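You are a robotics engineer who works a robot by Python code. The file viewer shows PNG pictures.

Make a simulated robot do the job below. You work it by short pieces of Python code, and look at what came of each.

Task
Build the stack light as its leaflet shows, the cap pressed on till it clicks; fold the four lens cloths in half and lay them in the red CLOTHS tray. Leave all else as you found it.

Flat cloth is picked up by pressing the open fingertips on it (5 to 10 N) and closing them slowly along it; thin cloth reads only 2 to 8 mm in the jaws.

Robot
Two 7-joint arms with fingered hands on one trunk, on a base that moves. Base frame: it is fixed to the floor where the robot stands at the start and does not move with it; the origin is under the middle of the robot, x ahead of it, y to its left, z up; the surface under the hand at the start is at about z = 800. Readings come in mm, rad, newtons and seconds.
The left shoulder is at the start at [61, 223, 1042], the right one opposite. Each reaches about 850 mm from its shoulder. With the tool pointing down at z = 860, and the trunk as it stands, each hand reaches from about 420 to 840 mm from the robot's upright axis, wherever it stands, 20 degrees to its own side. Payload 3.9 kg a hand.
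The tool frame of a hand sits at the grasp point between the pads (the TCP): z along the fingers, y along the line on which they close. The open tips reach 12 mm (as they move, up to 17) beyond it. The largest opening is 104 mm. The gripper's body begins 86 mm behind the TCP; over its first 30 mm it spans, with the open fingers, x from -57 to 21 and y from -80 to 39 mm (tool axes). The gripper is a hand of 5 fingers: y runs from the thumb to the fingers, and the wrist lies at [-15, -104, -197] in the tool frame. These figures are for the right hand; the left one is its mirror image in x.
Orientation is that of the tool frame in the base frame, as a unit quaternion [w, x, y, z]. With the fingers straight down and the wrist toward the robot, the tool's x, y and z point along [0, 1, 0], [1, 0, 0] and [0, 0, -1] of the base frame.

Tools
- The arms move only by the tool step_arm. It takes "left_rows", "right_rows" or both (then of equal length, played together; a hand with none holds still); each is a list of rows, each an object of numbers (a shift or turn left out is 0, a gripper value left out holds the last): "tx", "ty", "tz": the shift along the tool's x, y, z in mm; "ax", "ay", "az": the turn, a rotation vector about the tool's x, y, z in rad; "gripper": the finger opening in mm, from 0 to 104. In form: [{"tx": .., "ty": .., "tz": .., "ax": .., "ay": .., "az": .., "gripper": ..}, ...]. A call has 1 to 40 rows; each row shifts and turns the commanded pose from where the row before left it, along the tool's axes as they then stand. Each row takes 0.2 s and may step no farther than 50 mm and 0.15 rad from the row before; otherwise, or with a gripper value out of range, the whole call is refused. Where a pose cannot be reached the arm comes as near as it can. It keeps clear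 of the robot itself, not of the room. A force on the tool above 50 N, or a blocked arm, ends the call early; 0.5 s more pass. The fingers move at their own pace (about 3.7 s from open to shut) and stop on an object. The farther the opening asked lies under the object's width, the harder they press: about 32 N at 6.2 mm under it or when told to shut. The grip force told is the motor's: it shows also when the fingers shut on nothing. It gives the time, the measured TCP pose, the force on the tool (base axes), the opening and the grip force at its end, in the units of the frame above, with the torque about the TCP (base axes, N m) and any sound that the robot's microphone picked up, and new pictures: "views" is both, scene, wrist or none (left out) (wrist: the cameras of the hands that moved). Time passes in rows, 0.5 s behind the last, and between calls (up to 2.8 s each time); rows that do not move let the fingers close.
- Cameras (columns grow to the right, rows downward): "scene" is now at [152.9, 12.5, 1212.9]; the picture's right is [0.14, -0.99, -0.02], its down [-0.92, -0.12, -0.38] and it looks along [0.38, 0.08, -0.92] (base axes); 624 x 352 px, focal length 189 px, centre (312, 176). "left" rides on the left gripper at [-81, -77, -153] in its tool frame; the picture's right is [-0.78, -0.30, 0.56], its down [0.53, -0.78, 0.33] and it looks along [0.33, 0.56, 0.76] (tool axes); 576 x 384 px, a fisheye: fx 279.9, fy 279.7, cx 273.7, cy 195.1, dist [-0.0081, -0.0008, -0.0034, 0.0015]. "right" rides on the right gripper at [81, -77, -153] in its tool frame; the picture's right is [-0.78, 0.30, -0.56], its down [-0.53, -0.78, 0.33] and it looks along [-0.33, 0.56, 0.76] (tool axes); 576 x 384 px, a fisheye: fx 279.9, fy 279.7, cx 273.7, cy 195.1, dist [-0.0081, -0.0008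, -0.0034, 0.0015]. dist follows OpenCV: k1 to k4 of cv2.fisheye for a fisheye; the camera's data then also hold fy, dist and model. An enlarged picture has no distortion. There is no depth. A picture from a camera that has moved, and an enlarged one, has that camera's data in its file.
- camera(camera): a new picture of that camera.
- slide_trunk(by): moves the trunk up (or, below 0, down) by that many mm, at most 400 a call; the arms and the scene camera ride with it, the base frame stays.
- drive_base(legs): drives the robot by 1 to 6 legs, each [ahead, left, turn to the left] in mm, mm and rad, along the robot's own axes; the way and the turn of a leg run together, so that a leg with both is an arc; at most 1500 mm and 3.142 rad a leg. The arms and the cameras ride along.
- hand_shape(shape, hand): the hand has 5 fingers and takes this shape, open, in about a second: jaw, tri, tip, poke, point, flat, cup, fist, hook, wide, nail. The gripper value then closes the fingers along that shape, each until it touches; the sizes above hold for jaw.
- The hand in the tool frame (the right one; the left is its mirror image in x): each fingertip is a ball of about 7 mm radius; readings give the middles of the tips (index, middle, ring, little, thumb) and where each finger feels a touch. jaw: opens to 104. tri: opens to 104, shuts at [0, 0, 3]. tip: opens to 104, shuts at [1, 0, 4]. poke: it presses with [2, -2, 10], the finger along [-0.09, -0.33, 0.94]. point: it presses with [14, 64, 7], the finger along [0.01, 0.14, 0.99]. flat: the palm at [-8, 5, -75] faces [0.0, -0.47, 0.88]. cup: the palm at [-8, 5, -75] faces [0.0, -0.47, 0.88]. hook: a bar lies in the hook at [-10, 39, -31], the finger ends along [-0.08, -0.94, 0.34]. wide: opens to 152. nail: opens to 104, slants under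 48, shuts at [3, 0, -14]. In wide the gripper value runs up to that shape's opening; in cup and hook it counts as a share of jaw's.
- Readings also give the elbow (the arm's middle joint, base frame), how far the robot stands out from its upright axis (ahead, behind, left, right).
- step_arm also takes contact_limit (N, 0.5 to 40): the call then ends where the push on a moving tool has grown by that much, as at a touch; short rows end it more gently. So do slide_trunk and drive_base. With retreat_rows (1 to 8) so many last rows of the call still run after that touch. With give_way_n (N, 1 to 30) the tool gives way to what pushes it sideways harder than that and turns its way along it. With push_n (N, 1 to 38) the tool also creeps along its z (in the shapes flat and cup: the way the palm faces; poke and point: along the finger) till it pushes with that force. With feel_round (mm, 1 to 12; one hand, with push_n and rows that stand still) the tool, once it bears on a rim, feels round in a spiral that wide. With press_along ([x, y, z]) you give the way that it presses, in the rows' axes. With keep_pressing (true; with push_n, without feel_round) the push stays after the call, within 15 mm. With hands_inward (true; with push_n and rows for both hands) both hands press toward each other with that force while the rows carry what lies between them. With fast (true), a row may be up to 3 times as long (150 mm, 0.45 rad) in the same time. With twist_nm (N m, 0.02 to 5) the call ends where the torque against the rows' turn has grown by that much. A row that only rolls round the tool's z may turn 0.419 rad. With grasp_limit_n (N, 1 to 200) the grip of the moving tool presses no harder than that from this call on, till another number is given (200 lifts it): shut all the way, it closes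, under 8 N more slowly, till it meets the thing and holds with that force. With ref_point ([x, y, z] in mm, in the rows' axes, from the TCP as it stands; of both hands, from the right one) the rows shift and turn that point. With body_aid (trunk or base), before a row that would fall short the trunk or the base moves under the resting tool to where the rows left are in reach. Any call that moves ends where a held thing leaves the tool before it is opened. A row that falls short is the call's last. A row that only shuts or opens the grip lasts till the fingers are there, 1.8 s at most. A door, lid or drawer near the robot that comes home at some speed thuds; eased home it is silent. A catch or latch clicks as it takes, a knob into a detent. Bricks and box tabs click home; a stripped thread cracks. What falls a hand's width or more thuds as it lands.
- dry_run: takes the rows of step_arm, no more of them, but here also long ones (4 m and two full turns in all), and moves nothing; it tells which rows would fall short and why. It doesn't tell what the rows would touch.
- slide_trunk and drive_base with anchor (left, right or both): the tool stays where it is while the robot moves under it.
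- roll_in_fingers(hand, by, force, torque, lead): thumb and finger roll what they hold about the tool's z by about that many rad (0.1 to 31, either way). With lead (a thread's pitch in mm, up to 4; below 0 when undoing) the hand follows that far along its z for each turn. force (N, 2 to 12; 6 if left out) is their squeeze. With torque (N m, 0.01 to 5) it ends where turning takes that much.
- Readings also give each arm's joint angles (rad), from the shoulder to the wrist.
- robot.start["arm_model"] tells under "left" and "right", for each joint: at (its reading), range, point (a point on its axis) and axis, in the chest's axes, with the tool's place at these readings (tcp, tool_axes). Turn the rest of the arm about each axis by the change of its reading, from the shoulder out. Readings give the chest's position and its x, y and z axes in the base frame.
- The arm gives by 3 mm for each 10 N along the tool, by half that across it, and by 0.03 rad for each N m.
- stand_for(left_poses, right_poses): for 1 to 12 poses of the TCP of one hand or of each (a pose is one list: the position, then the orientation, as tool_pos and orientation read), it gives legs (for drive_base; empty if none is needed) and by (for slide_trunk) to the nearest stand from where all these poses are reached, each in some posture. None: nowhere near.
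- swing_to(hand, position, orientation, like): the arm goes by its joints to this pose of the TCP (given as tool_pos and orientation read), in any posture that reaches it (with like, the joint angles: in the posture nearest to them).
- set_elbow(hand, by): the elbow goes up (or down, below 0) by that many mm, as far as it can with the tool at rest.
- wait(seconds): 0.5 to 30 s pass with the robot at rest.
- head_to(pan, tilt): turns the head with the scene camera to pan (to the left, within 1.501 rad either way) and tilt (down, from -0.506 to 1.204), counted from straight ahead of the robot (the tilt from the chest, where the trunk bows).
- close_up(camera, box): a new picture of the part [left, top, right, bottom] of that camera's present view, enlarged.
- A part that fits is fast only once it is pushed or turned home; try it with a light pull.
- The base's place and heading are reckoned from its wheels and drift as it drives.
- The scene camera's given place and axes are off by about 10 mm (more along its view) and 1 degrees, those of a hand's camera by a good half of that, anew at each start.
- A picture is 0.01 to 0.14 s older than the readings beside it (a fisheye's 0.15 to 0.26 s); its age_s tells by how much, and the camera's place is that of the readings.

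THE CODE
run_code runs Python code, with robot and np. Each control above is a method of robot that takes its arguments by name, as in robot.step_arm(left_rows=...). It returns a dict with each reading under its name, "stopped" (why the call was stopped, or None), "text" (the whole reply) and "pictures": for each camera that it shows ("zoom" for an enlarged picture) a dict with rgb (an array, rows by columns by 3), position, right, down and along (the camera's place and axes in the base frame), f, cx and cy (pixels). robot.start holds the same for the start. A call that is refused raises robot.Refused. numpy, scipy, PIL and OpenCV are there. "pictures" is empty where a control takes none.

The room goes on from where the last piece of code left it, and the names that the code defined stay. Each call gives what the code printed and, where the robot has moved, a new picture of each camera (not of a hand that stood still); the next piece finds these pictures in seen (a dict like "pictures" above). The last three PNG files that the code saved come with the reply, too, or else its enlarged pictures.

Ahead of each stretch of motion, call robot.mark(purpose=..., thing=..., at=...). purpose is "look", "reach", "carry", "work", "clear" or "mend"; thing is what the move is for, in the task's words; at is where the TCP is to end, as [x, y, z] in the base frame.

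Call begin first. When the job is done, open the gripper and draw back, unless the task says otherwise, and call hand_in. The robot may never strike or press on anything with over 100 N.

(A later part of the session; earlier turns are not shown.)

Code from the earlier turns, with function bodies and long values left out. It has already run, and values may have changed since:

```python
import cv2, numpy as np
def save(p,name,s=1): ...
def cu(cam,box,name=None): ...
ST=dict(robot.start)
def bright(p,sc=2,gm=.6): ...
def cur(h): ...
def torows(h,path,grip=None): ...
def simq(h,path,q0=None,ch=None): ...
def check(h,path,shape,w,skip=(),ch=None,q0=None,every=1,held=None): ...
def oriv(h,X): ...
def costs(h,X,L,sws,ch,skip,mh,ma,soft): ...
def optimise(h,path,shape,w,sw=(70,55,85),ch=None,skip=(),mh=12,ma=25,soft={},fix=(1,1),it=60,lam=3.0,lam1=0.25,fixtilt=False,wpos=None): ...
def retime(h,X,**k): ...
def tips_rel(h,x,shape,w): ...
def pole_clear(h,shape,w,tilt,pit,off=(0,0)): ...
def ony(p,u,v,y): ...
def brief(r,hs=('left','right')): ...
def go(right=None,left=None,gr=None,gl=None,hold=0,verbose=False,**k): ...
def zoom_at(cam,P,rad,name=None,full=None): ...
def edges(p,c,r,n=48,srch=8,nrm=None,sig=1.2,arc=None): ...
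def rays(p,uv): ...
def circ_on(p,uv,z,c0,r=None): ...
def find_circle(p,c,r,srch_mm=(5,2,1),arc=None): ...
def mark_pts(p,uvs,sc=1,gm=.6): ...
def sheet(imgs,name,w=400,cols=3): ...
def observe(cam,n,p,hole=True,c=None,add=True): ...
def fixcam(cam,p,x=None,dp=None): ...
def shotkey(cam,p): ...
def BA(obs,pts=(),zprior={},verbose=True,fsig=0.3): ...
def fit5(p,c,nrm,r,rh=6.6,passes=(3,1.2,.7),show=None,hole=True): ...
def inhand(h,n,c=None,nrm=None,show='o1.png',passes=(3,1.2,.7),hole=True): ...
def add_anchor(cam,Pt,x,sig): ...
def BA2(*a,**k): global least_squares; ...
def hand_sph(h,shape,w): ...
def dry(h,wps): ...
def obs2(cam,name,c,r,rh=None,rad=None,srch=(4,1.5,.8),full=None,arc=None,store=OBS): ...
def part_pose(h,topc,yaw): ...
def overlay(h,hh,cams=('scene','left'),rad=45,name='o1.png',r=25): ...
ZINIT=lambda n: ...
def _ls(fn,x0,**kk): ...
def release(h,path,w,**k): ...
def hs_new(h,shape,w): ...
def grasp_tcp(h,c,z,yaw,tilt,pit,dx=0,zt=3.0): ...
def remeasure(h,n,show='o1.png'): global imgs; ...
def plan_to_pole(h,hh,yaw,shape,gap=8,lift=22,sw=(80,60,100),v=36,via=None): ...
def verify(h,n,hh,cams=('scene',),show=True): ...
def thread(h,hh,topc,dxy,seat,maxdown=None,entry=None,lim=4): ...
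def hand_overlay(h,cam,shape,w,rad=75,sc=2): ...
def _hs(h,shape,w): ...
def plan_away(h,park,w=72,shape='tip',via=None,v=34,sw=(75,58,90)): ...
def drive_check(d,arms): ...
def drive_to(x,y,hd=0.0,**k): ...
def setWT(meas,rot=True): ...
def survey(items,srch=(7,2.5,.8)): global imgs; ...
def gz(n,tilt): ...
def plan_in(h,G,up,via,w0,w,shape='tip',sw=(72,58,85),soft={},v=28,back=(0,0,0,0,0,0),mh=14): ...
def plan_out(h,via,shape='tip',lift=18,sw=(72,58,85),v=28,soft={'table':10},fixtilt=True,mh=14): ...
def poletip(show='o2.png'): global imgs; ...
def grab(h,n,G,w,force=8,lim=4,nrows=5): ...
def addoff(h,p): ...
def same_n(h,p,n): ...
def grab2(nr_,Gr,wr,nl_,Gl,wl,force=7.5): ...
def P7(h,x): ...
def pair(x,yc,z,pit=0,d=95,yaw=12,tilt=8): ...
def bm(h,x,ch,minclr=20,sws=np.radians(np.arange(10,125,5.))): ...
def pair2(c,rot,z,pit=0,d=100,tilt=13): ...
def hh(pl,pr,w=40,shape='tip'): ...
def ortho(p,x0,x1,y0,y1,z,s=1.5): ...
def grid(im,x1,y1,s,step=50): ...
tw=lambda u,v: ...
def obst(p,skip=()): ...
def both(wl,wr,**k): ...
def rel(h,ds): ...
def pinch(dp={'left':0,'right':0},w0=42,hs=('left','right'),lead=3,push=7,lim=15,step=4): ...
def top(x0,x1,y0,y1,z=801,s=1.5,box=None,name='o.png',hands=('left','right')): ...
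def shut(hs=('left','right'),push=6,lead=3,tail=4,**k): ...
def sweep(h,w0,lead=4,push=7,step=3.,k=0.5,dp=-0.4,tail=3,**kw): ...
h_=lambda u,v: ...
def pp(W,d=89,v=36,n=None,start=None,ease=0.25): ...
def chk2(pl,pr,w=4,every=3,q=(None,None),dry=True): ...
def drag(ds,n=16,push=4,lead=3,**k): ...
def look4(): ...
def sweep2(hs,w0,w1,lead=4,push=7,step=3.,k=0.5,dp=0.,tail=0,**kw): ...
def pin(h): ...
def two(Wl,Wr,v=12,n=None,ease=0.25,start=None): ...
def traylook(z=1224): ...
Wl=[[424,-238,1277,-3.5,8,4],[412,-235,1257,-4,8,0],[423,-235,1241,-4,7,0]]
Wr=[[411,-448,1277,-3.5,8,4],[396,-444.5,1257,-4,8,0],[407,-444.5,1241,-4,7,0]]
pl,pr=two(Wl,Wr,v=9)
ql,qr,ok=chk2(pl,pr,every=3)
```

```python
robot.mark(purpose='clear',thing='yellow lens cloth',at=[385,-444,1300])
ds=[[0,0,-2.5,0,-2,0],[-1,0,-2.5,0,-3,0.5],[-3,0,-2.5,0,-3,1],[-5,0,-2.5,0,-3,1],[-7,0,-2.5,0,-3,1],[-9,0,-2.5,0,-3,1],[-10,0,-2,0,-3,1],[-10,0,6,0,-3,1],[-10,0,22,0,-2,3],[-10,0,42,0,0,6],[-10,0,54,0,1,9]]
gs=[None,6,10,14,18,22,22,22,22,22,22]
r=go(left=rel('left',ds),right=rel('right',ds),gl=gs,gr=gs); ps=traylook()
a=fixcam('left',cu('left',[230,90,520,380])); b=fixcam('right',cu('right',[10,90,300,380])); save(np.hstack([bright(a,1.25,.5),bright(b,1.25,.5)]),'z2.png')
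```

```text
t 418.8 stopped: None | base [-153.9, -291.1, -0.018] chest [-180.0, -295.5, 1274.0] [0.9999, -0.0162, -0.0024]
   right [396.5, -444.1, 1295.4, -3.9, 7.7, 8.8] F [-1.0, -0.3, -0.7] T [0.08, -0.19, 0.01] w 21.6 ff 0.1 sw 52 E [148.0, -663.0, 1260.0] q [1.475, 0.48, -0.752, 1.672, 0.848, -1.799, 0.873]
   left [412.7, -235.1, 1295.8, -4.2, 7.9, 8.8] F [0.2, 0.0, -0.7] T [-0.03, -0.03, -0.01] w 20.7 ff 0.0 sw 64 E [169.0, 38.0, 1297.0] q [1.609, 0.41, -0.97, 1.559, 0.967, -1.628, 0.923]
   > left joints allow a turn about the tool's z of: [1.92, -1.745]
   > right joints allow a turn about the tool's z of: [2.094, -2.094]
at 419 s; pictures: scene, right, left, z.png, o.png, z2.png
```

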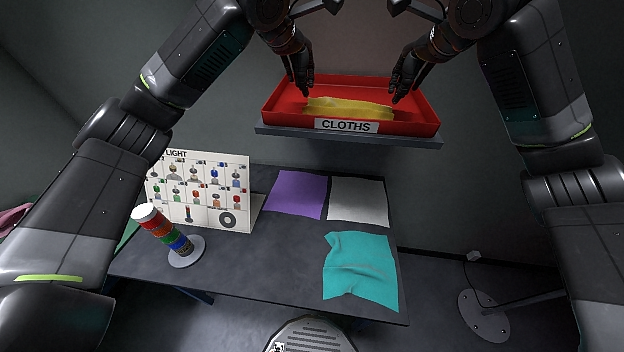

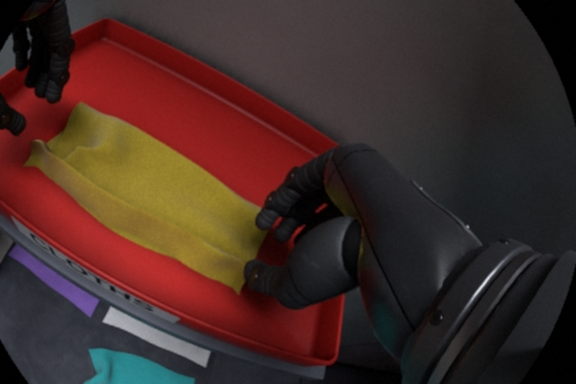

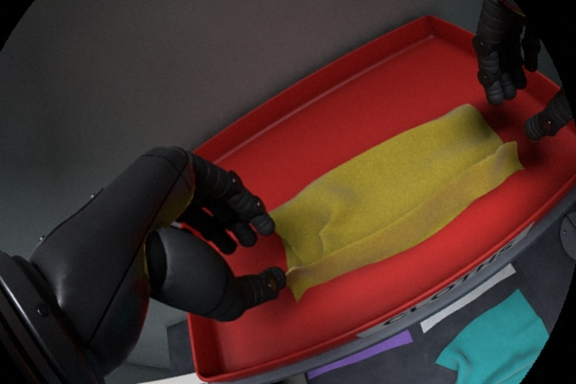

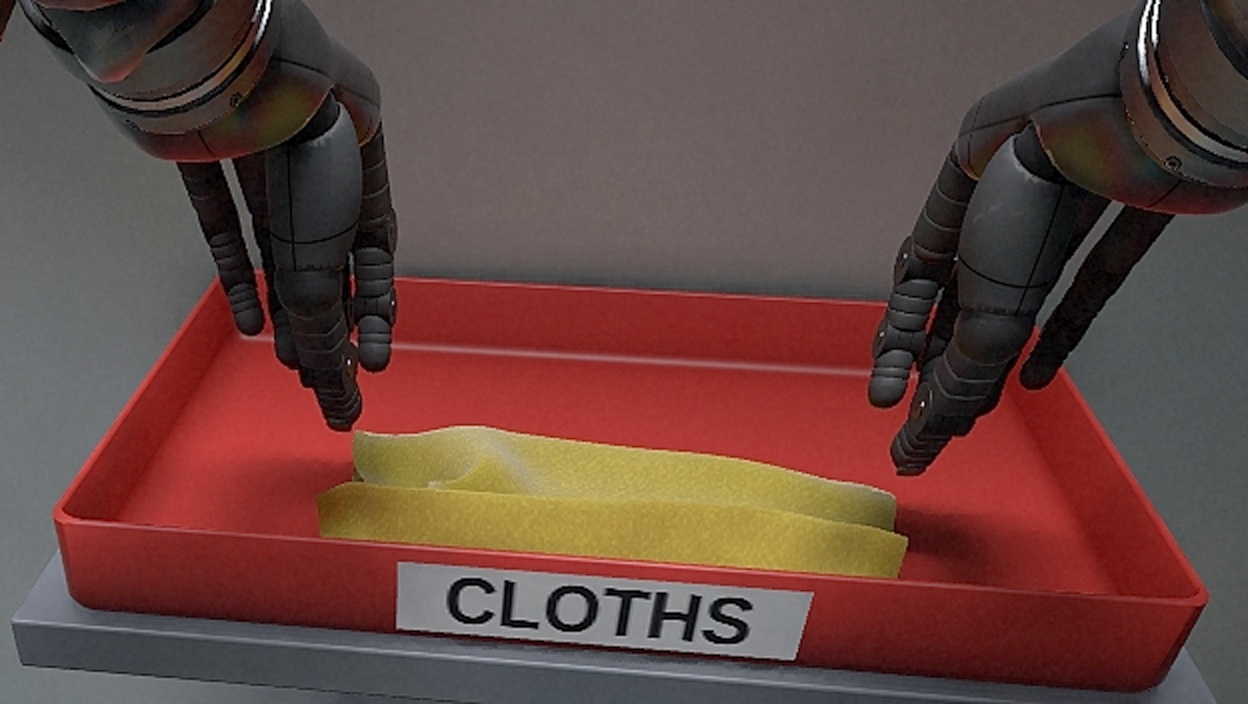

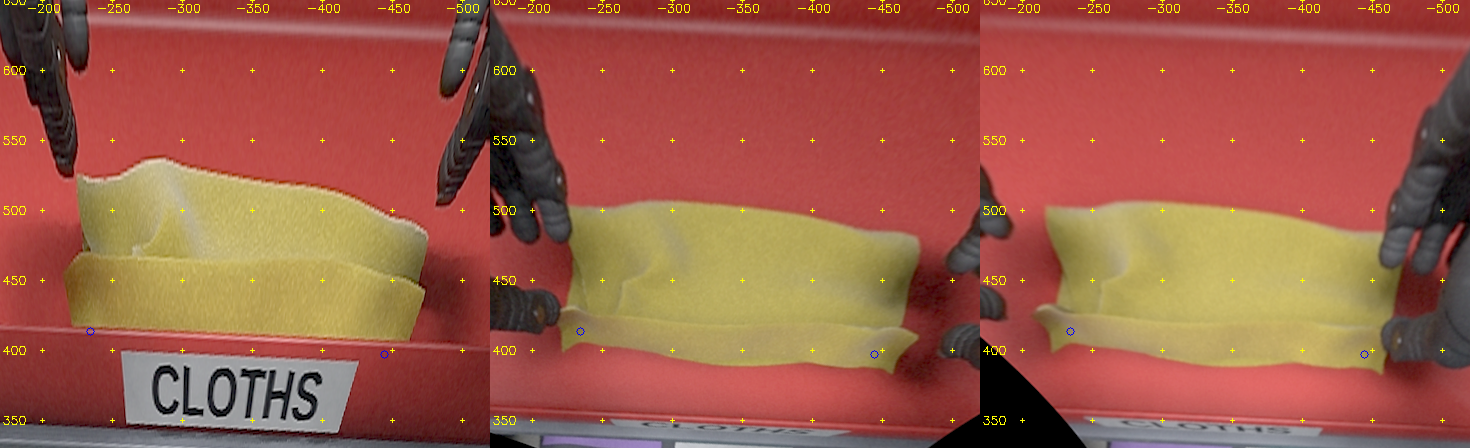

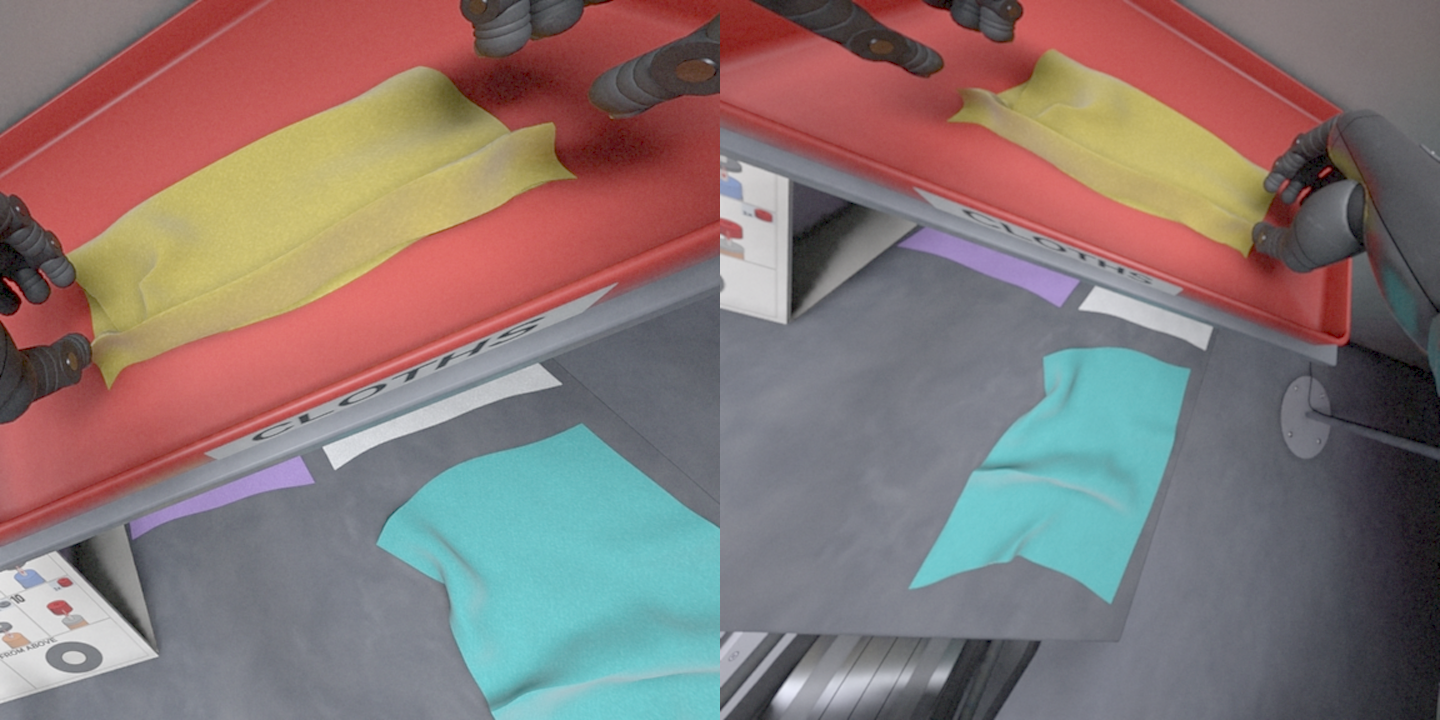

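```python
G={'left':np.array([441,-244,1240,-7,3,1.0]),'right':np.array([423,-446,1240,-1,3,1.2])}
pl,pr=two([G['left']+[-3,0,28,0,1,1],G['left']],[G['right']+[-3,0,28,0,1,1],G['right']],v=11); ql,qr,ok=chk2(pl,pr,52,every=30)
def spread(hs,w0,w1,lead=3,push=6,step=3.,k=0.5,**kw):
    ws=[w0]*lead+list(np.arange(w0+step,w1+.1,step))+[w1]; a={}
    for h in hs:
        y=np.radians(cur(h)[3]); ds=[[(w-w0)*k*np.cos(y),(w-w0)*k*np.sin(y),0,0,0,0] for w in ws]
        a[h]=rel(h,ds); a['g'+h[0]]=ws
    return go(**a,push_n=push,**kw)
if ok:
    robot.mark(purpose='work',thing='yellow lens cloth',at=[437,-446,1237])
    r=go(left=pl,right=pr,gl=52,gr=52); print(ST['left_grip_width'],ST['right_grip_width'])
    r=spread(('left','right'),52,82,lead=4); ps=traylook()
```

```text
0 [413, -235, 1296, -4, 8, 9] rim:32 shelf:59 | sw 64 arm rim:107 rim:140 rim:171 | j6 0.38
9 [441, -244, 1240, -7, 3, 1] shelf:8 rim:40 | sw 65 arm rim:72 rim:96 rim:123 | j6 0.42
0 [396, -444, 1295, -4, 8, 9] rim:26 shelf:59 | sw 52 arm rim:96 rim:125 rim:162 | j6 0.21
9 [423, -446, 1240, -1, 3, 1] shelf:8 rim:30 | sw 54 arm rim:66 rim:87 rim:116 | j6 0.26
hands 4.0
every row is in reach
t 421.3 stopped: None | base [-153.9, -291.1, -0.018] chest [-179.4, -295.8, 1274.3] [0.9999, -0.0162, -0.0028]
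   right [423.6, -446.0, 1239.7, -0.8, 3.1, 1.4] F [-0.5, -0.4, -0.3] T [0.08, -0.1, 0.02] w 49.9 ff 0.0 sw 55 E [153.0, -651.0, 1250.0] q [1.445, 0.445, -0.833, 1.511, 0.864, -1.745, 0.75]
   left [441.1, -244.1, 1239.6, -7.0, 3.1, 0.9] F [0.7, -0.5, -0.7] T [0.04, 0.04, 0.02] w 49.2 ff 0.1 sw 66 E [178.0, 10.0, 1290.0] q [1.588, 0.325, -1.056, 1.351, 0.993, -1.59, 0.785]
   > left joints allow a turn about the tool's z of: [1.571, -1.396]
   > right joints allow a turn about the tool's z of: [1.745, -1.745]
49.2 49.9
t 424.9 stopped: None | base [-153.9, -291.0, -0.018] chest [-182.8, -295.6, 1274.3] [0.9999, -0.0161, -0.0001]
   right [436.6, -445.6, 1240.7, -0.8, 3.1, 1.6] F [-0.7, -0.2, -0.7] T [0.06, -0.16, -0.01] w 82.3 ff 0.0 sw 54 E [157.0, -643.0, 1254.0] q [1.457, 0.417, -0.838, 1.433, 0.848, -1.712, 0.712]
   left [452.9, -246.4, 1237.1, -7.0, 3.2, 0.8] F [-3.7, 0.0, 9.5] T [0.12, 0.29, 0.02] w 66.9 ff 6.3 sw 66 E [180.0, 0.0, 1290.0] q [1.588, 0.293, -1.058, 1.271, 0.983, -1.559, 0.745]
   > left joints allow a turn about the tool's z of: [1.396, -1.396]
   > right joints allow a turn about the tool's z of: [1.571, -1.571]
at 425 s; pictures: scene, right, left, z.png, o.png
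```

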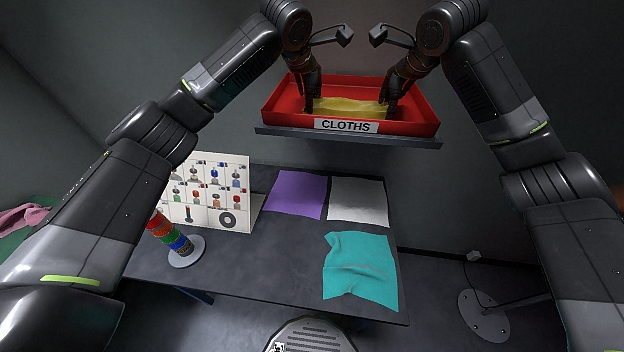

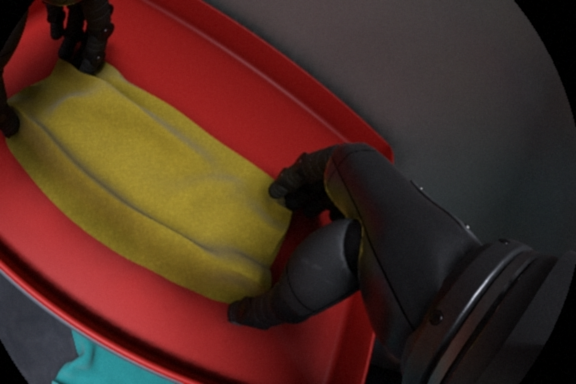

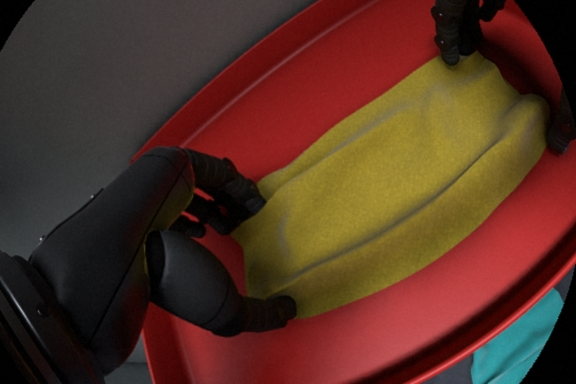

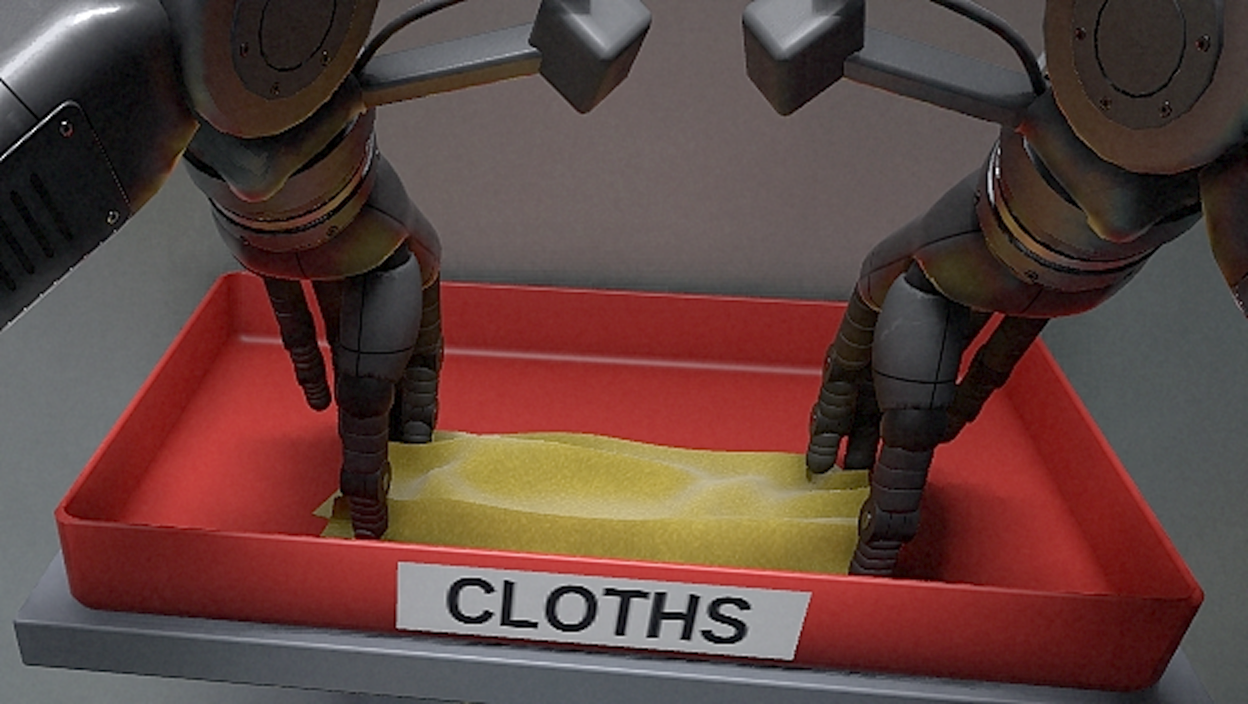

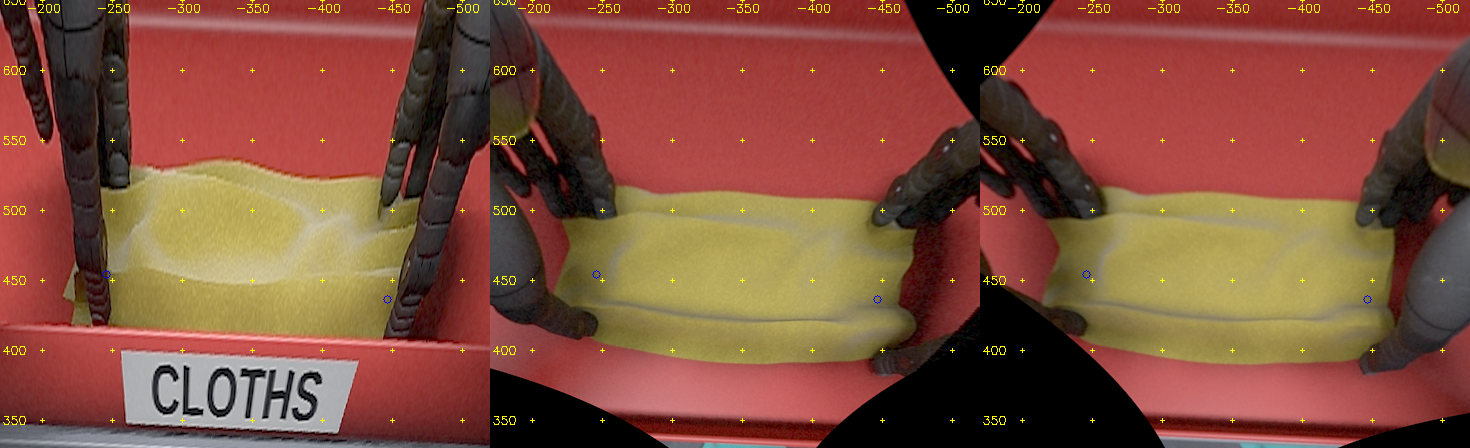

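```python
robot.mark(purpose='clear',thing='yellow lens cloth',at=[400,-450,1310])
a=cur('left'); b=cur('right')
pl,pr=two([a+[-1,0,14,0,0,0],[440,-244,1285,-4,6,6],[412,-242,1312,-2,8,12]],[b+[0,0,12,0,0,0],[426,-448,1285,-1,6,6],[402,-452,1312,-2,8,12]],v=16)
ql,qr,ok=chk2(pl,pr,70,every=3)
if ok:
    n=len(pl)-1; r=go(left=pl,right=pr,gl=[67]*3+[34]*(n-3),gr=[82]*3+[34]*(n-3)); ps=traylook()
    a=fixcam('left',cu('left',[250,70,520,340])); b=fixcam('right',cu('right',[10,70,280,340])); save(np.hstack([bright(a,1.25,.5),bright(b,1.25,.5)]),'z2.png')
```

```text
0 [453, -246, 1237, -7, 3, 1] shelf:5 rim:45 | sw 65 arm rim:69 rim:92 rim:117 | j6 0.45
3 [448, -246, 1268, -6, 4, 3] shelf:34 rim:45 | sw 65 arm rim:86 rim:111 rim:141 | j6 0.43
6 [426, -243, 1301, -3, 7, 9] rim:38 shelf:63 | sw 65 arm rim:105 rim:138 rim:171 | j6 0.40
8 [412, -242, 1312, -2, 8, 12] rim:37 shelf:72 | sw 66 arm rim:114 rim:149 rim:183 | j6 0.39
0 [437, -446, 1241, -1, 3, 2] shelf:8 rim:37 | sw 54 arm rim:63 rim:83 rim:112 | j6 0.30
3 [434, -446, 1268, -1, 4, 3] shelf:34 rim:39 | sw 53 arm rim:76 rim:98 rim:132 | j6 0.28
6 [414, -450, 1301, -1, 7, 9] rim:36 shelf:63 | sw 52 arm rim:93 rim:124 rim:160 | j6 0.28
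8 [402, -452, 1312, -2, 8, 12] rim:36 shelf:72 | sw 52 arm rim:102 rim:135 rim:172 | j6 0.27
hands 2.0
every row is in reach
t 427.6 stopped: None | base [-153.9, -291.1, -0.018] chest [-179.7, -295.8, 1274.3] [0.9999, -0.0162, -0.0026]
   right [404.6, -452.9, 1310.5, -2.1, 8.3, 12.0] F [-0.7, -0.3, -0.5] T [0.08, -0.15, 0.02] w 34.5 ff 0.0 sw 51 E [145.0, -670.0, 1263.0] q [1.48, 0.503, -0.73, 1.667, 0.848, -1.745, 0.819]
   left [415.7, -242.2, 1305.4, -1.9, 7.8, 11.7] F [0.5, -0.6, -0.8] T [0.02, -0.02, 0.04] w 34.7 ff 0.1 sw 65 E [171.0, 32.0, 1302.0] q [1.621, 0.391, -0.983, 1.574, 0.908, -1.634, 0.974]
   > left joints allow a turn about the tool's z of: [2.094, -1.745]
   > right joints allow a turn about the tool's z of: [2.094, -2.094]
at 428 s; pictures: scene, right, left, z.png, o.png, z2.png
```

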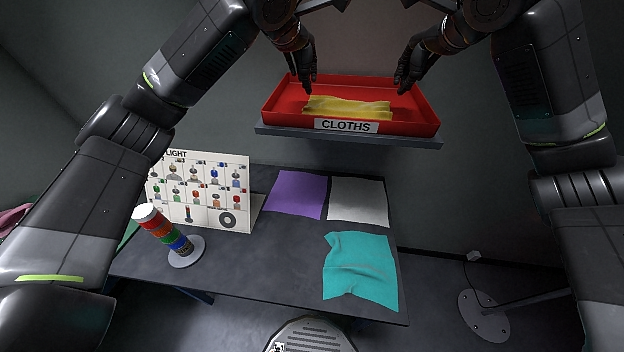

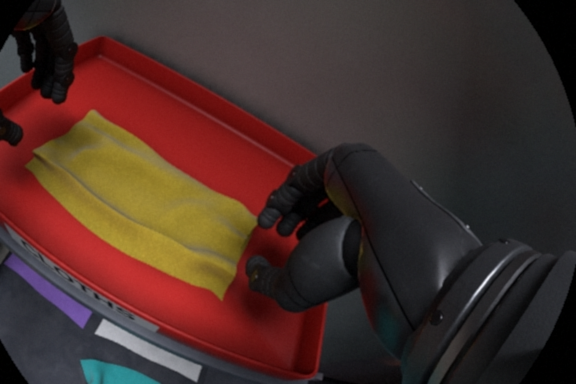

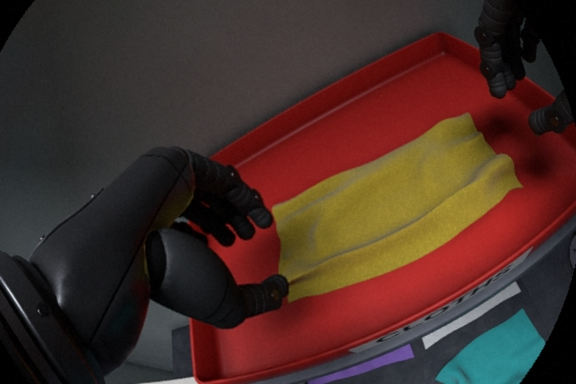

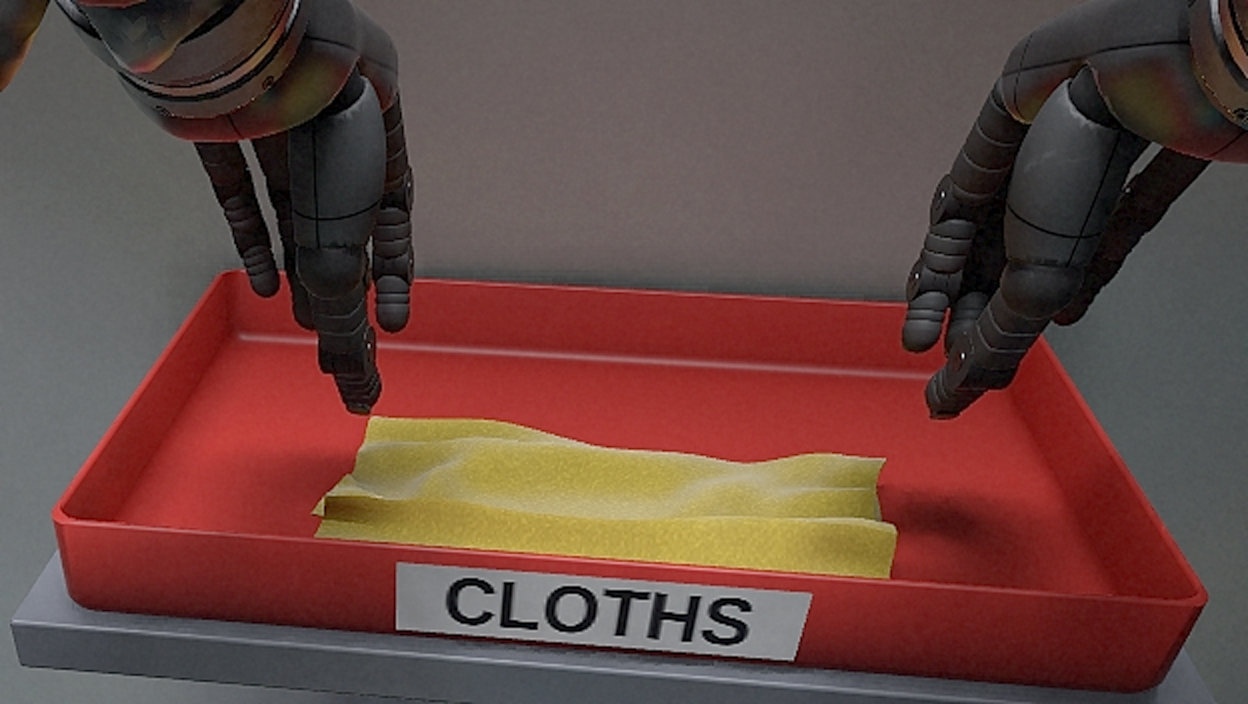

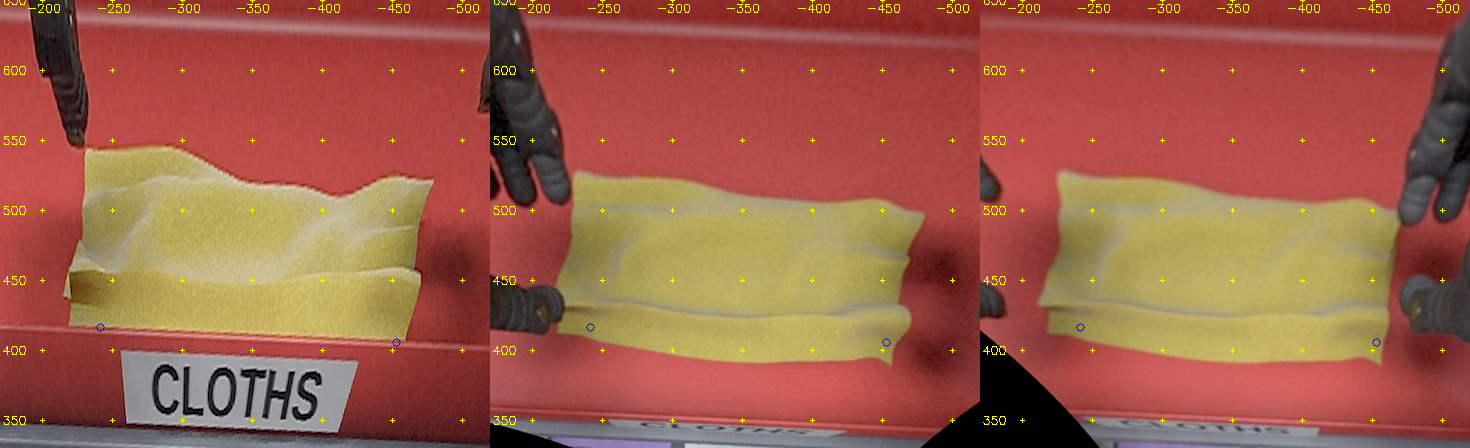

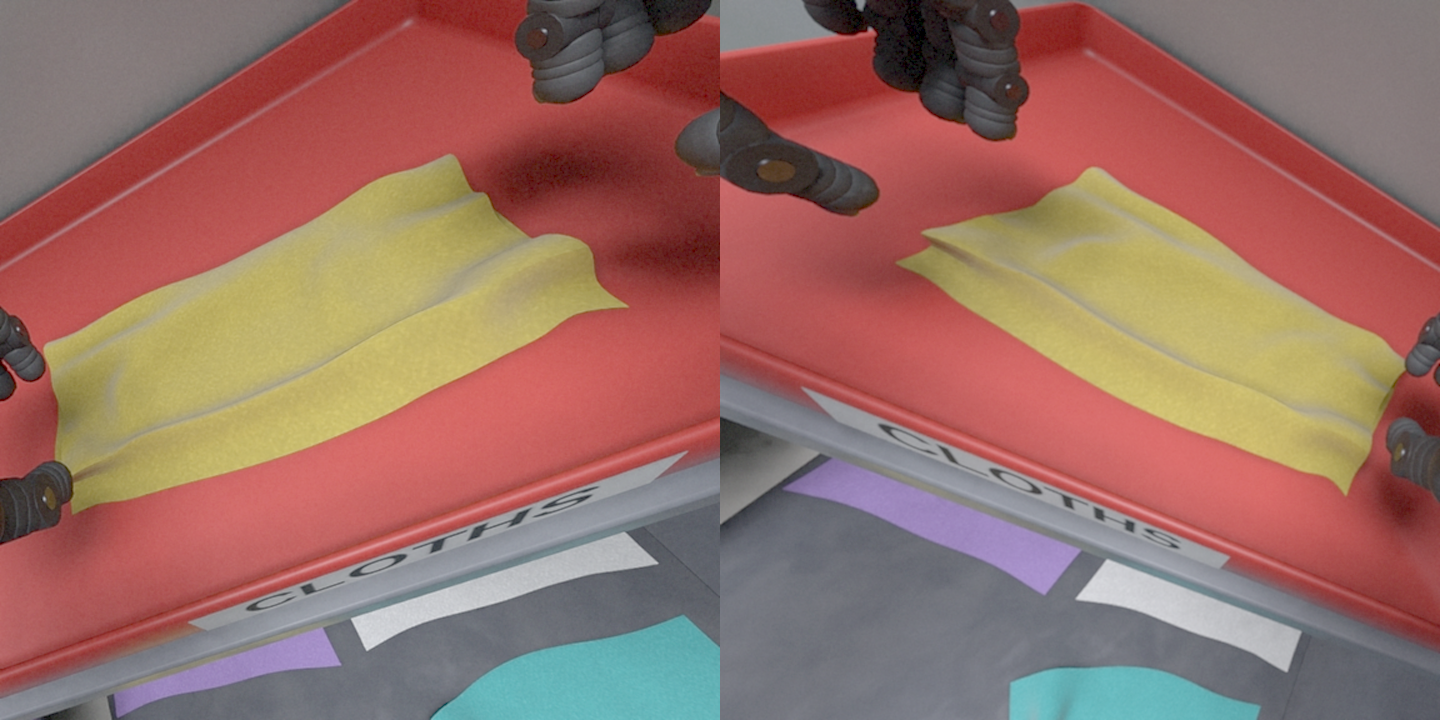

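```python
ps=top(20,340,-600,-280,hands=())
def paths(W,v=36,ease=0.18,start=None):
    "W: [x,yc,z,pitch,tilt,rot,d,yaw] for the pair, or a dict of both poses"
    Wl=[];Wr=[]
    for w in W:
        if isinstance(w,dict): P=w
        else:
            P=pair2(w[:2],w[5],w[2],w[3],w[6],w[4]); ya=w[7] if len(w)>7 else 0; P['left'][3]-=ya; P['right'][3]+=ya
        Wl.append(P['left']); Wr.append(P['right'])
    return two(Wl,Wr,v=v,ease=ease,start=start)
up=lambda G,dz,dx=0:{h:G[h]+[dx,0,dz,0,0,0] for h in G}
G={'left':np.array([107,-329,816,-5,3,1.6]),'right':np.array([98,-526,816,5,3,1.6])}
pl,pr=paths([[335,-347,1318,22,10,0,103],[270,-350,1262,22,12,0,101],[254,-368,1135,10,12,0,100],[215,-400,985,2,10,0,100],[135,-424,870,0,5,-1,99,3],up(G,20)])
ql,qr,ok=chk2(pl,pr,42,every=2); print(len(pl))
```

```text
0 [416, -242, 1305, -2, 8, 12] rim:44 shelf:68 | sw 65 arm rim:108 rim:142 rim:176 | j6 0.38
2 [388, -242, 1314, -1, 9, 16] rim:36 shelf:74 | sw 66 arm rim:121 rim:158 rim:192 | j6 0.34
4 [333, -244, 1318, 0, 10, 22] rim:50 shelf:81 | sw 68 arm shelf:134 rim:186 rim:225 | j6 0.25
6 [276, -248, 1274, 0, 12, 22] rim:38 shelf:60 | sw 70 arm base:140 base:166 rim:237 | j6 0.16
8 [262, -255, 1213, 0, 12, 18] shelf:35 rim:36 | sw 70 arm base:114 base:134 rim:217 | j6 0.17
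10 [255, -267, 1142, 0, 12, 11] shelf:29 rim:47 | sw 69 arm base:101 base:103 rim:189 | j4 0.20
12 [242, -280, 1076, 0, 12, 6] shelf:66 rim:86 | sw 69 arm base:103 base:80 shelf:171 | j4 0.23
14 [224, -294, 1011, 0, 11, 3] shelf:121 rim:144 | sw 68 arm base:116 base:70 base:149 | j4 0.27
16 [198, -308, 951, -1, 9, 1] table:139 shelf:183 | sw 66 arm base:132 base:74 base:132 | j4 0.32
18 [158, -320, 897, -3, 6, 0] table:84 shelf:245 | sw 64 arm table:147 base:91 base:130 | j6 0.35
20 [123, -327, 853, -5, 4, 0] table:41 leaf:267 | sw 60 arm table:141 base:111 base:139 | j6 0.34
22 [107, -329, 836, -5, 3, 2] table:25 foot:272 | sw 58 arm table:140 base:121 base:147 | j6 0.33
0 [405, -453, 1310, -2, 8, 12] rim:46 shelf:73 | sw 51 arm rim:98 rim:131 rim:169 | j6 0.27
2 [382, -452, 1316, -1, 9, 16] rim:38 shelf:76 | sw 52 arm rim:111 rim:145 rim:182 | j6 0.27
4 [333, -450, 1318, 0, 10, 22] rim:45 shelf:78 | sw 52 arm shelf:128 rim:175 rim:210 | j6 0.24
6 [276, -451, 1274, 0, 12, 22] rim:30 shelf:56 | sw 53 arm shelf:162 shelf:202 rim:230 | j4 0.19
8 [262, -456, 1213, 0, 12, 18] shelf:25 rim:27 | sw 55 arm shelf:184 shelf:204 rim:212 | j4 0.10
10 [255, -467, 1142, 0, 12, 11] shelf:20 rim:39 | sw 58 arm rim:182 rim:182 rim:182 | j4 0.11
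12 [242, -480, 1076, 0, 12, 6] shelf:59 rim:80 | sw 62 arm shelf:169 shelf:169 shelf:169 | j4 0.11
14 [224, -494, 1011, 0, 11, 3] shelf:116 rim:139 | sw 68 arm shelf:174 shelf:174 shelf:174 | j4 0.12
16 [198, -507, 951, 0, 9, 1] table:139 shelf:178 | sw 73 arm shelf:201 shelf:201 shelf:201 | j4 0.13
18 [156, -519, 897, 1, 6, 0] table:84 shelf:238 | sw 79 arm table:242 table:251 table:251 | j4 0.13
20 [117, -525, 853, 3, 4, 0] table:41 shelf:295 | sw 85 arm table:211 table:211 table:211 | j4 0.16
22 [98, -526, 836, 5, 3, 2] table:25 shelf:322 | sw 88 arm table:197 table:197 table:197 | j4 0.17
hands 5.0
every row is in reach
23
at 428 s; pictures: scene, o.png
```

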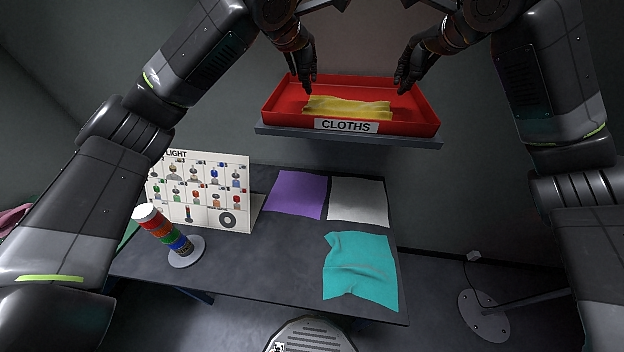

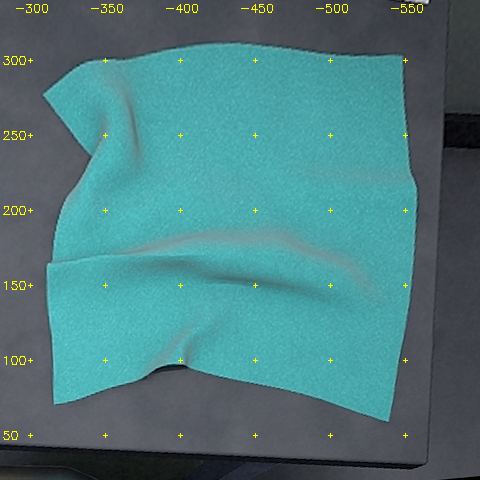

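```python
G={'left':np.array([106,-329,816,-3.5,3,1.6]),'right':np.array([96,-526,816,4,3,1.8])}
pl,pr=paths([[335,-347,1318,22,10,0,103],[268,-350,1262,22,12,0,101],[252,-368,1135,10,12,0,100],[215,-400,985,2,10,0,100],[135,-424,870,0,5,-1,99,3],up(G,16),G])
ql,qr,ok=chk2(pl,pr,42,every=40); n=len(pl)-1
if ok:
    robot.mark(purpose='reach',thing='teal lens cloth',at=[96,-526,813])
    gg=[34]*8+[42]*(n-8)
    r=go(left=pl,right=pr,gl=gg,gr=gg)
    ps=top(20,200,-580,-290,s=1.65)
```

```text
0 [416, -242, 1305, -2, 8, 12] rim:44 shelf:68 | sw 65 arm rim:108 rim:142 rim:176 | j6 0.38
23 [106, -329, 816, -4, 3, 2] table:5 foot:268 | sw 58 arm table:140 base:127 base:149 | j6 0.36
0 [405, -453, 1310, -2, 8, 12] rim:46 shelf:73 | sw 51 arm rim:98 rim:131 rim:169 | j6 0.27
23 [96, -526, 816, 4, 3, 2] table:4 shelf:337 | sw 87 arm table:178 table:178 table:178 | j4 0.23
hands 1.0
every row is in reach
t 433.5 stopped: None | base [-153.9, -291.1, -0.018] chest [-183.1, -297.0, 1273.5] [0.9999, -0.0162, 0.0]
   right [94.7, -526.2, 817.4, 3.9, 2.9, 1.5] F [-0.7, -0.4, -0.3] T [0.08, -0.13, 0.01] w 41.6 ff 0.0 sw 91 E [-139.0, -810.0, 1122.0] q [0.01, 1.141, -1.04, 2.292, -0.173, -0.977, 1.403]
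   left [108.9, -329.8, 814.1, -3.5, 3.2, 2.0] F [0.3, -0.2, -0.7] T [0.0, -0.02, 0.02] w 41.4 ff 0.1 sw 62 E [82.0, -6.0, 1041.0] q [0.775, 0.274, -1.855, 2.0, -0.003, -1.641, 1.843]
   > left joints allow a turn about the tool's z of: [6.283, -1.222]
   > right joints allow a turn about the tool's z of: [1.745, -0.873]
at 434 s; pictures: scene, right, left, o.png
```

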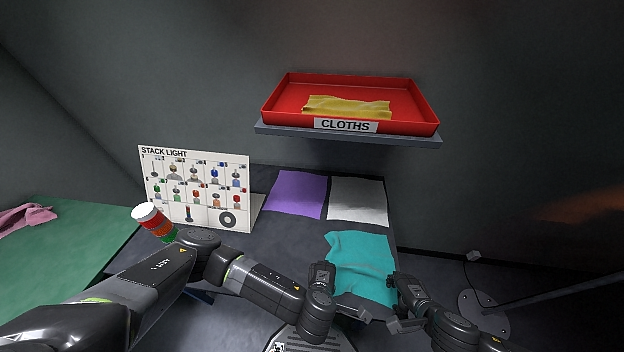

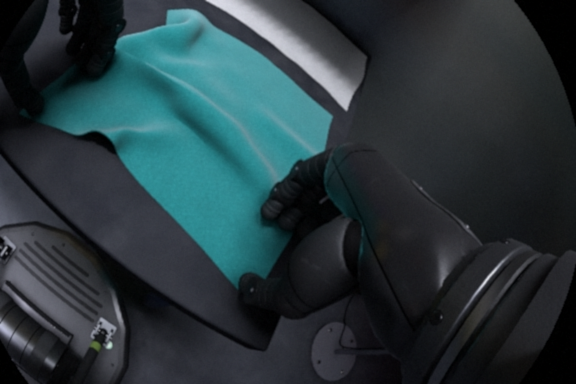

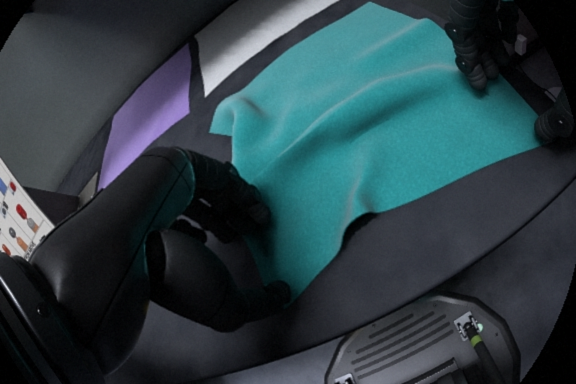

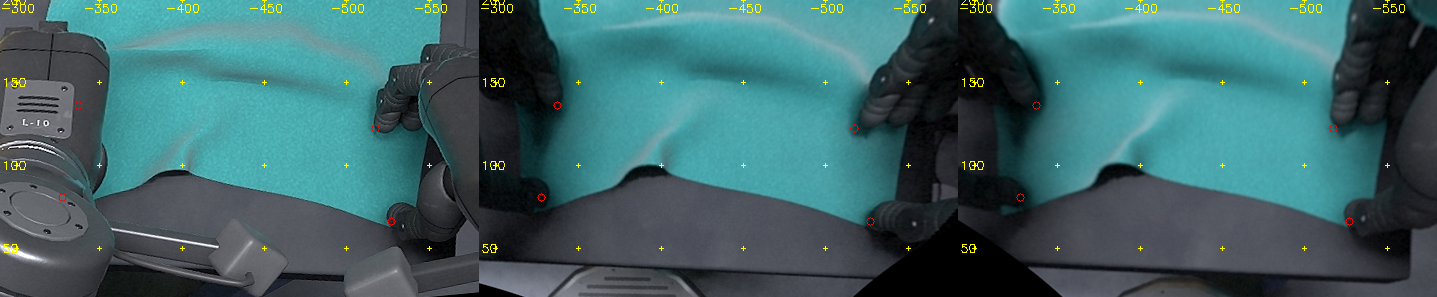

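```python
robot.mark(purpose='work',thing='teal lens cloth',at=[77,-528,812])
def sweep3(w0,pre,lead=5,push=6,step=3.,k=0.52,tail=3,hs=('left','right'),w1=0):
    ws=[w0]*lead+list(np.arange(w0-step,w1+1.4,-step))+[w1]*(1+tail); a={}
    for h in hs:
        y=np.radians(cur(h)[3]); p=np.array(pre.get(h,[0]*6),float)
        a[h]=rel(h,[p+[-(w0-w)*k*np.cos(y),-(w0-w)*k*np.sin(y),0,0,0,0] for w in ws]); a['g'+h[0]]=ws
    return go(**a,push_n=push)
r=sweep3(42,{'left':[0,0,0,0,0,-0.4],'right':[3.5,0,-2,0,0,0.2]}); print(ST['left_fingertips'],ST['right_fingertips'])
ps=top(20,200,-580,-290,s=1.65); look4()
```

```text
t 437.9 stopped: stopped in row 20 (right hand): the held thing left the tool; the commanded pose is now the measured one | base [-154.0, -291.1, -0.018] chest [-183.6, -296.7, 1273.4] [0.9999, -0.0163, 0.0004]
   right [80.1, -525.7, 812.5, 4.0, 3.2, 2.7] F [1.3, -1.1, 4.5] T [0.08, -0.13, 0.04] w 0.0 ff 0.0 sw 94 E [-150.0, -810.0, 1123.0] q [-0.058, 1.145, -1.038, 2.295, -0.278, -0.965, 1.456]
   left [91.8, -329.2, 811.4, -3.3, 3.5, 2.0] F [0.5, -1.2, -0.2] T [0.02, 0.01, 0.03] w 7.6 ff 31.7 sw 59 E [73.0, -7.0, 1032.0] q [0.737, 0.272, -1.869, 2.018, -0.049, -1.669, 1.855]
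   > left joints allow a turn about the tool's z of: [6.283, -0.873]
   > right joints allow a turn about the tool's z of: [1.92, -0.873]
   > stopped in row 20 (right hand): the held thing left the tool; the commanded pose is now the measured one
[[-1.6, 13.2, 3.5], [10.9, 7.2, 0.9], [27.6, 6.8, 1.0], [42.6, 9.4, -12.0], [0.1, 3.3, -2.4]] [[5.6, 9.2, 3.3], [-10.7, 6.9, 3.7], [-27.9, 1.9, 1.0], [-42.6, 3.8, -12.1], [-1.0, -1.3, 3.5]]
at 438 s; pictures: scene, right, left, o.png, z.png
```

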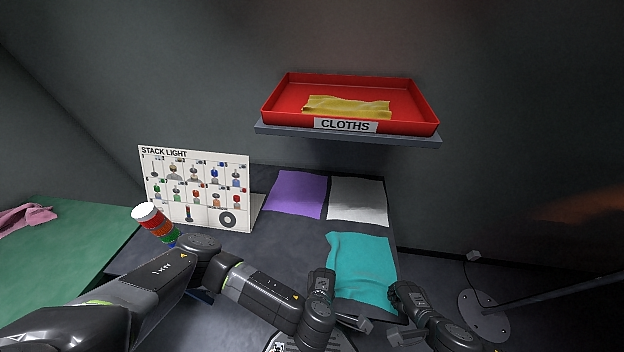

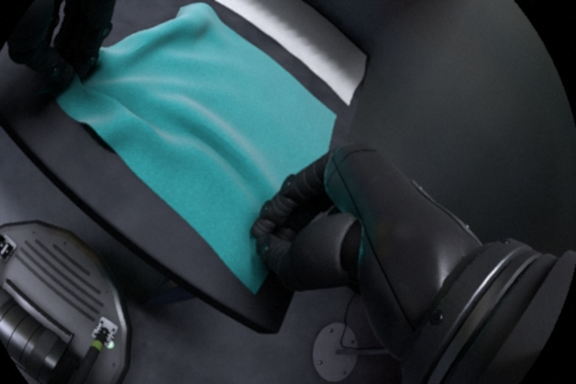

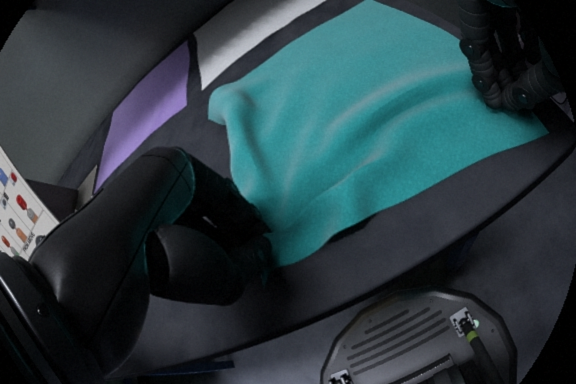

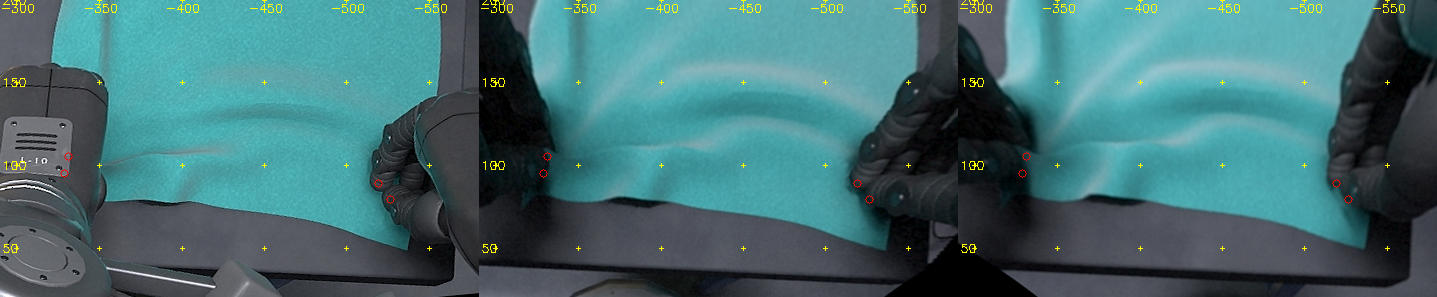

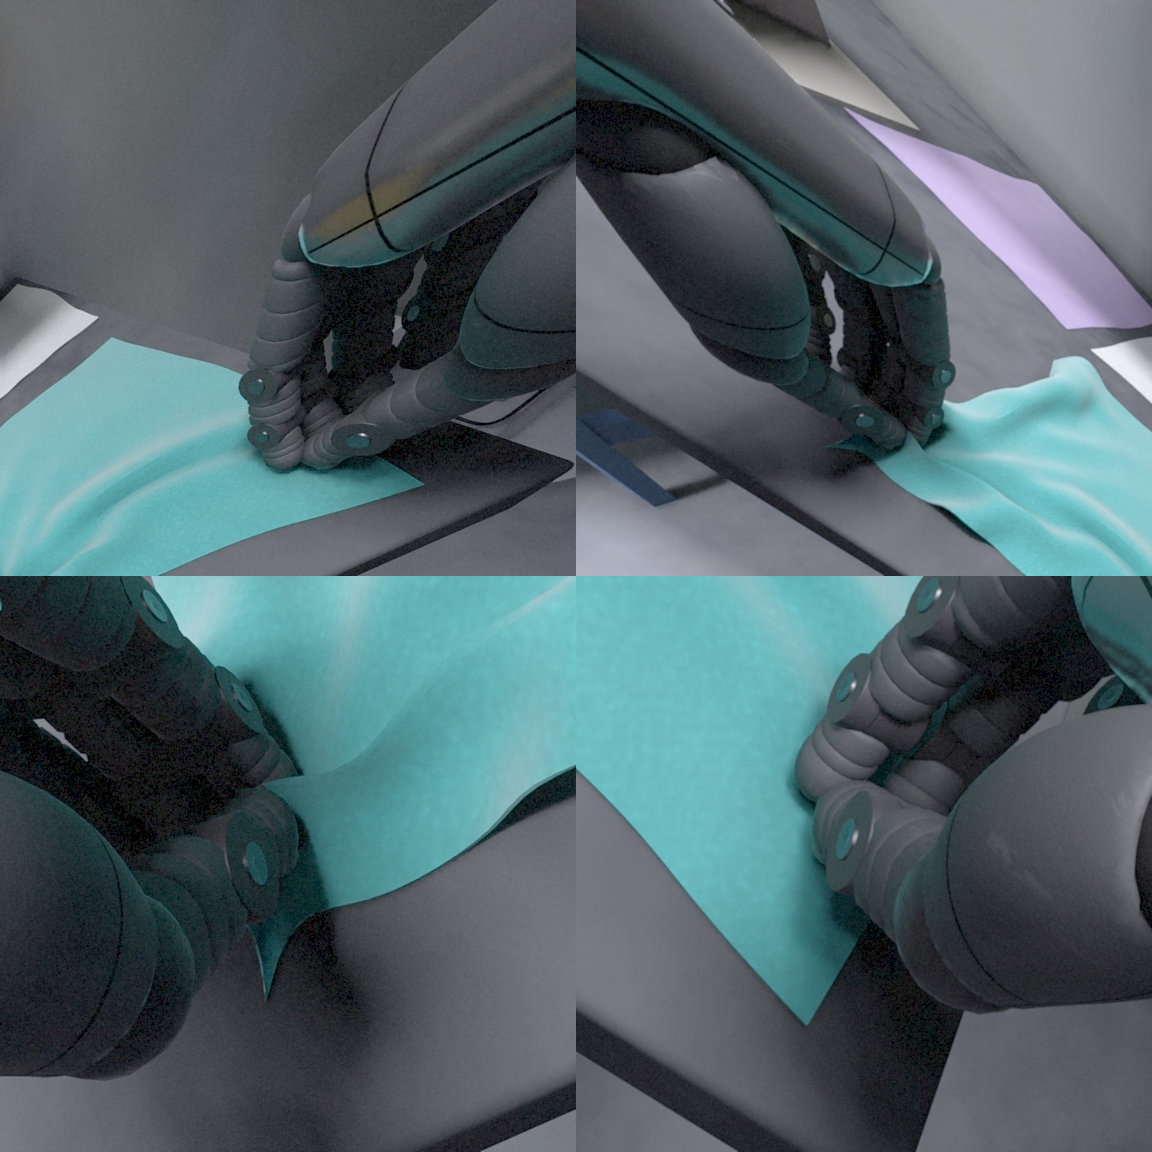

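```python
import inspect
print(cur('left'),cur('right'))
top(0,360,-620,-260,z=801,s=2.2)
```

```text
[  91.8        -329.2         811.4          -3.26141001    3.5089076
    2.04603151] [  80.1        -525.7         812.5           3.98163278    3.1512737
    2.70598092]
at 438 s; pictures: none, as the robot has not moved
```

```python
print(ST['right_fingertips'],ST['left_fingertips'])
ps=top(0,360,-620,-260,z=801,s=1.8)
look4()
```

```text
[[5.6, 9.2, 3.3], [-10.7, 6.9, 3.7], [-27.9, 1.9, 1.0], [-42.6, 3.8, -12.1], [-1.0, -1.3, 3.5]] [[-1.6, 13.2, 3.5], [10.9, 7.2, 0.9], [27.6, 6.8, 1.0], [42.6, 9.4, -12.0], [0.1, 3.3, -2.4]]
at 438 s; pictures: o.png, z.png
```

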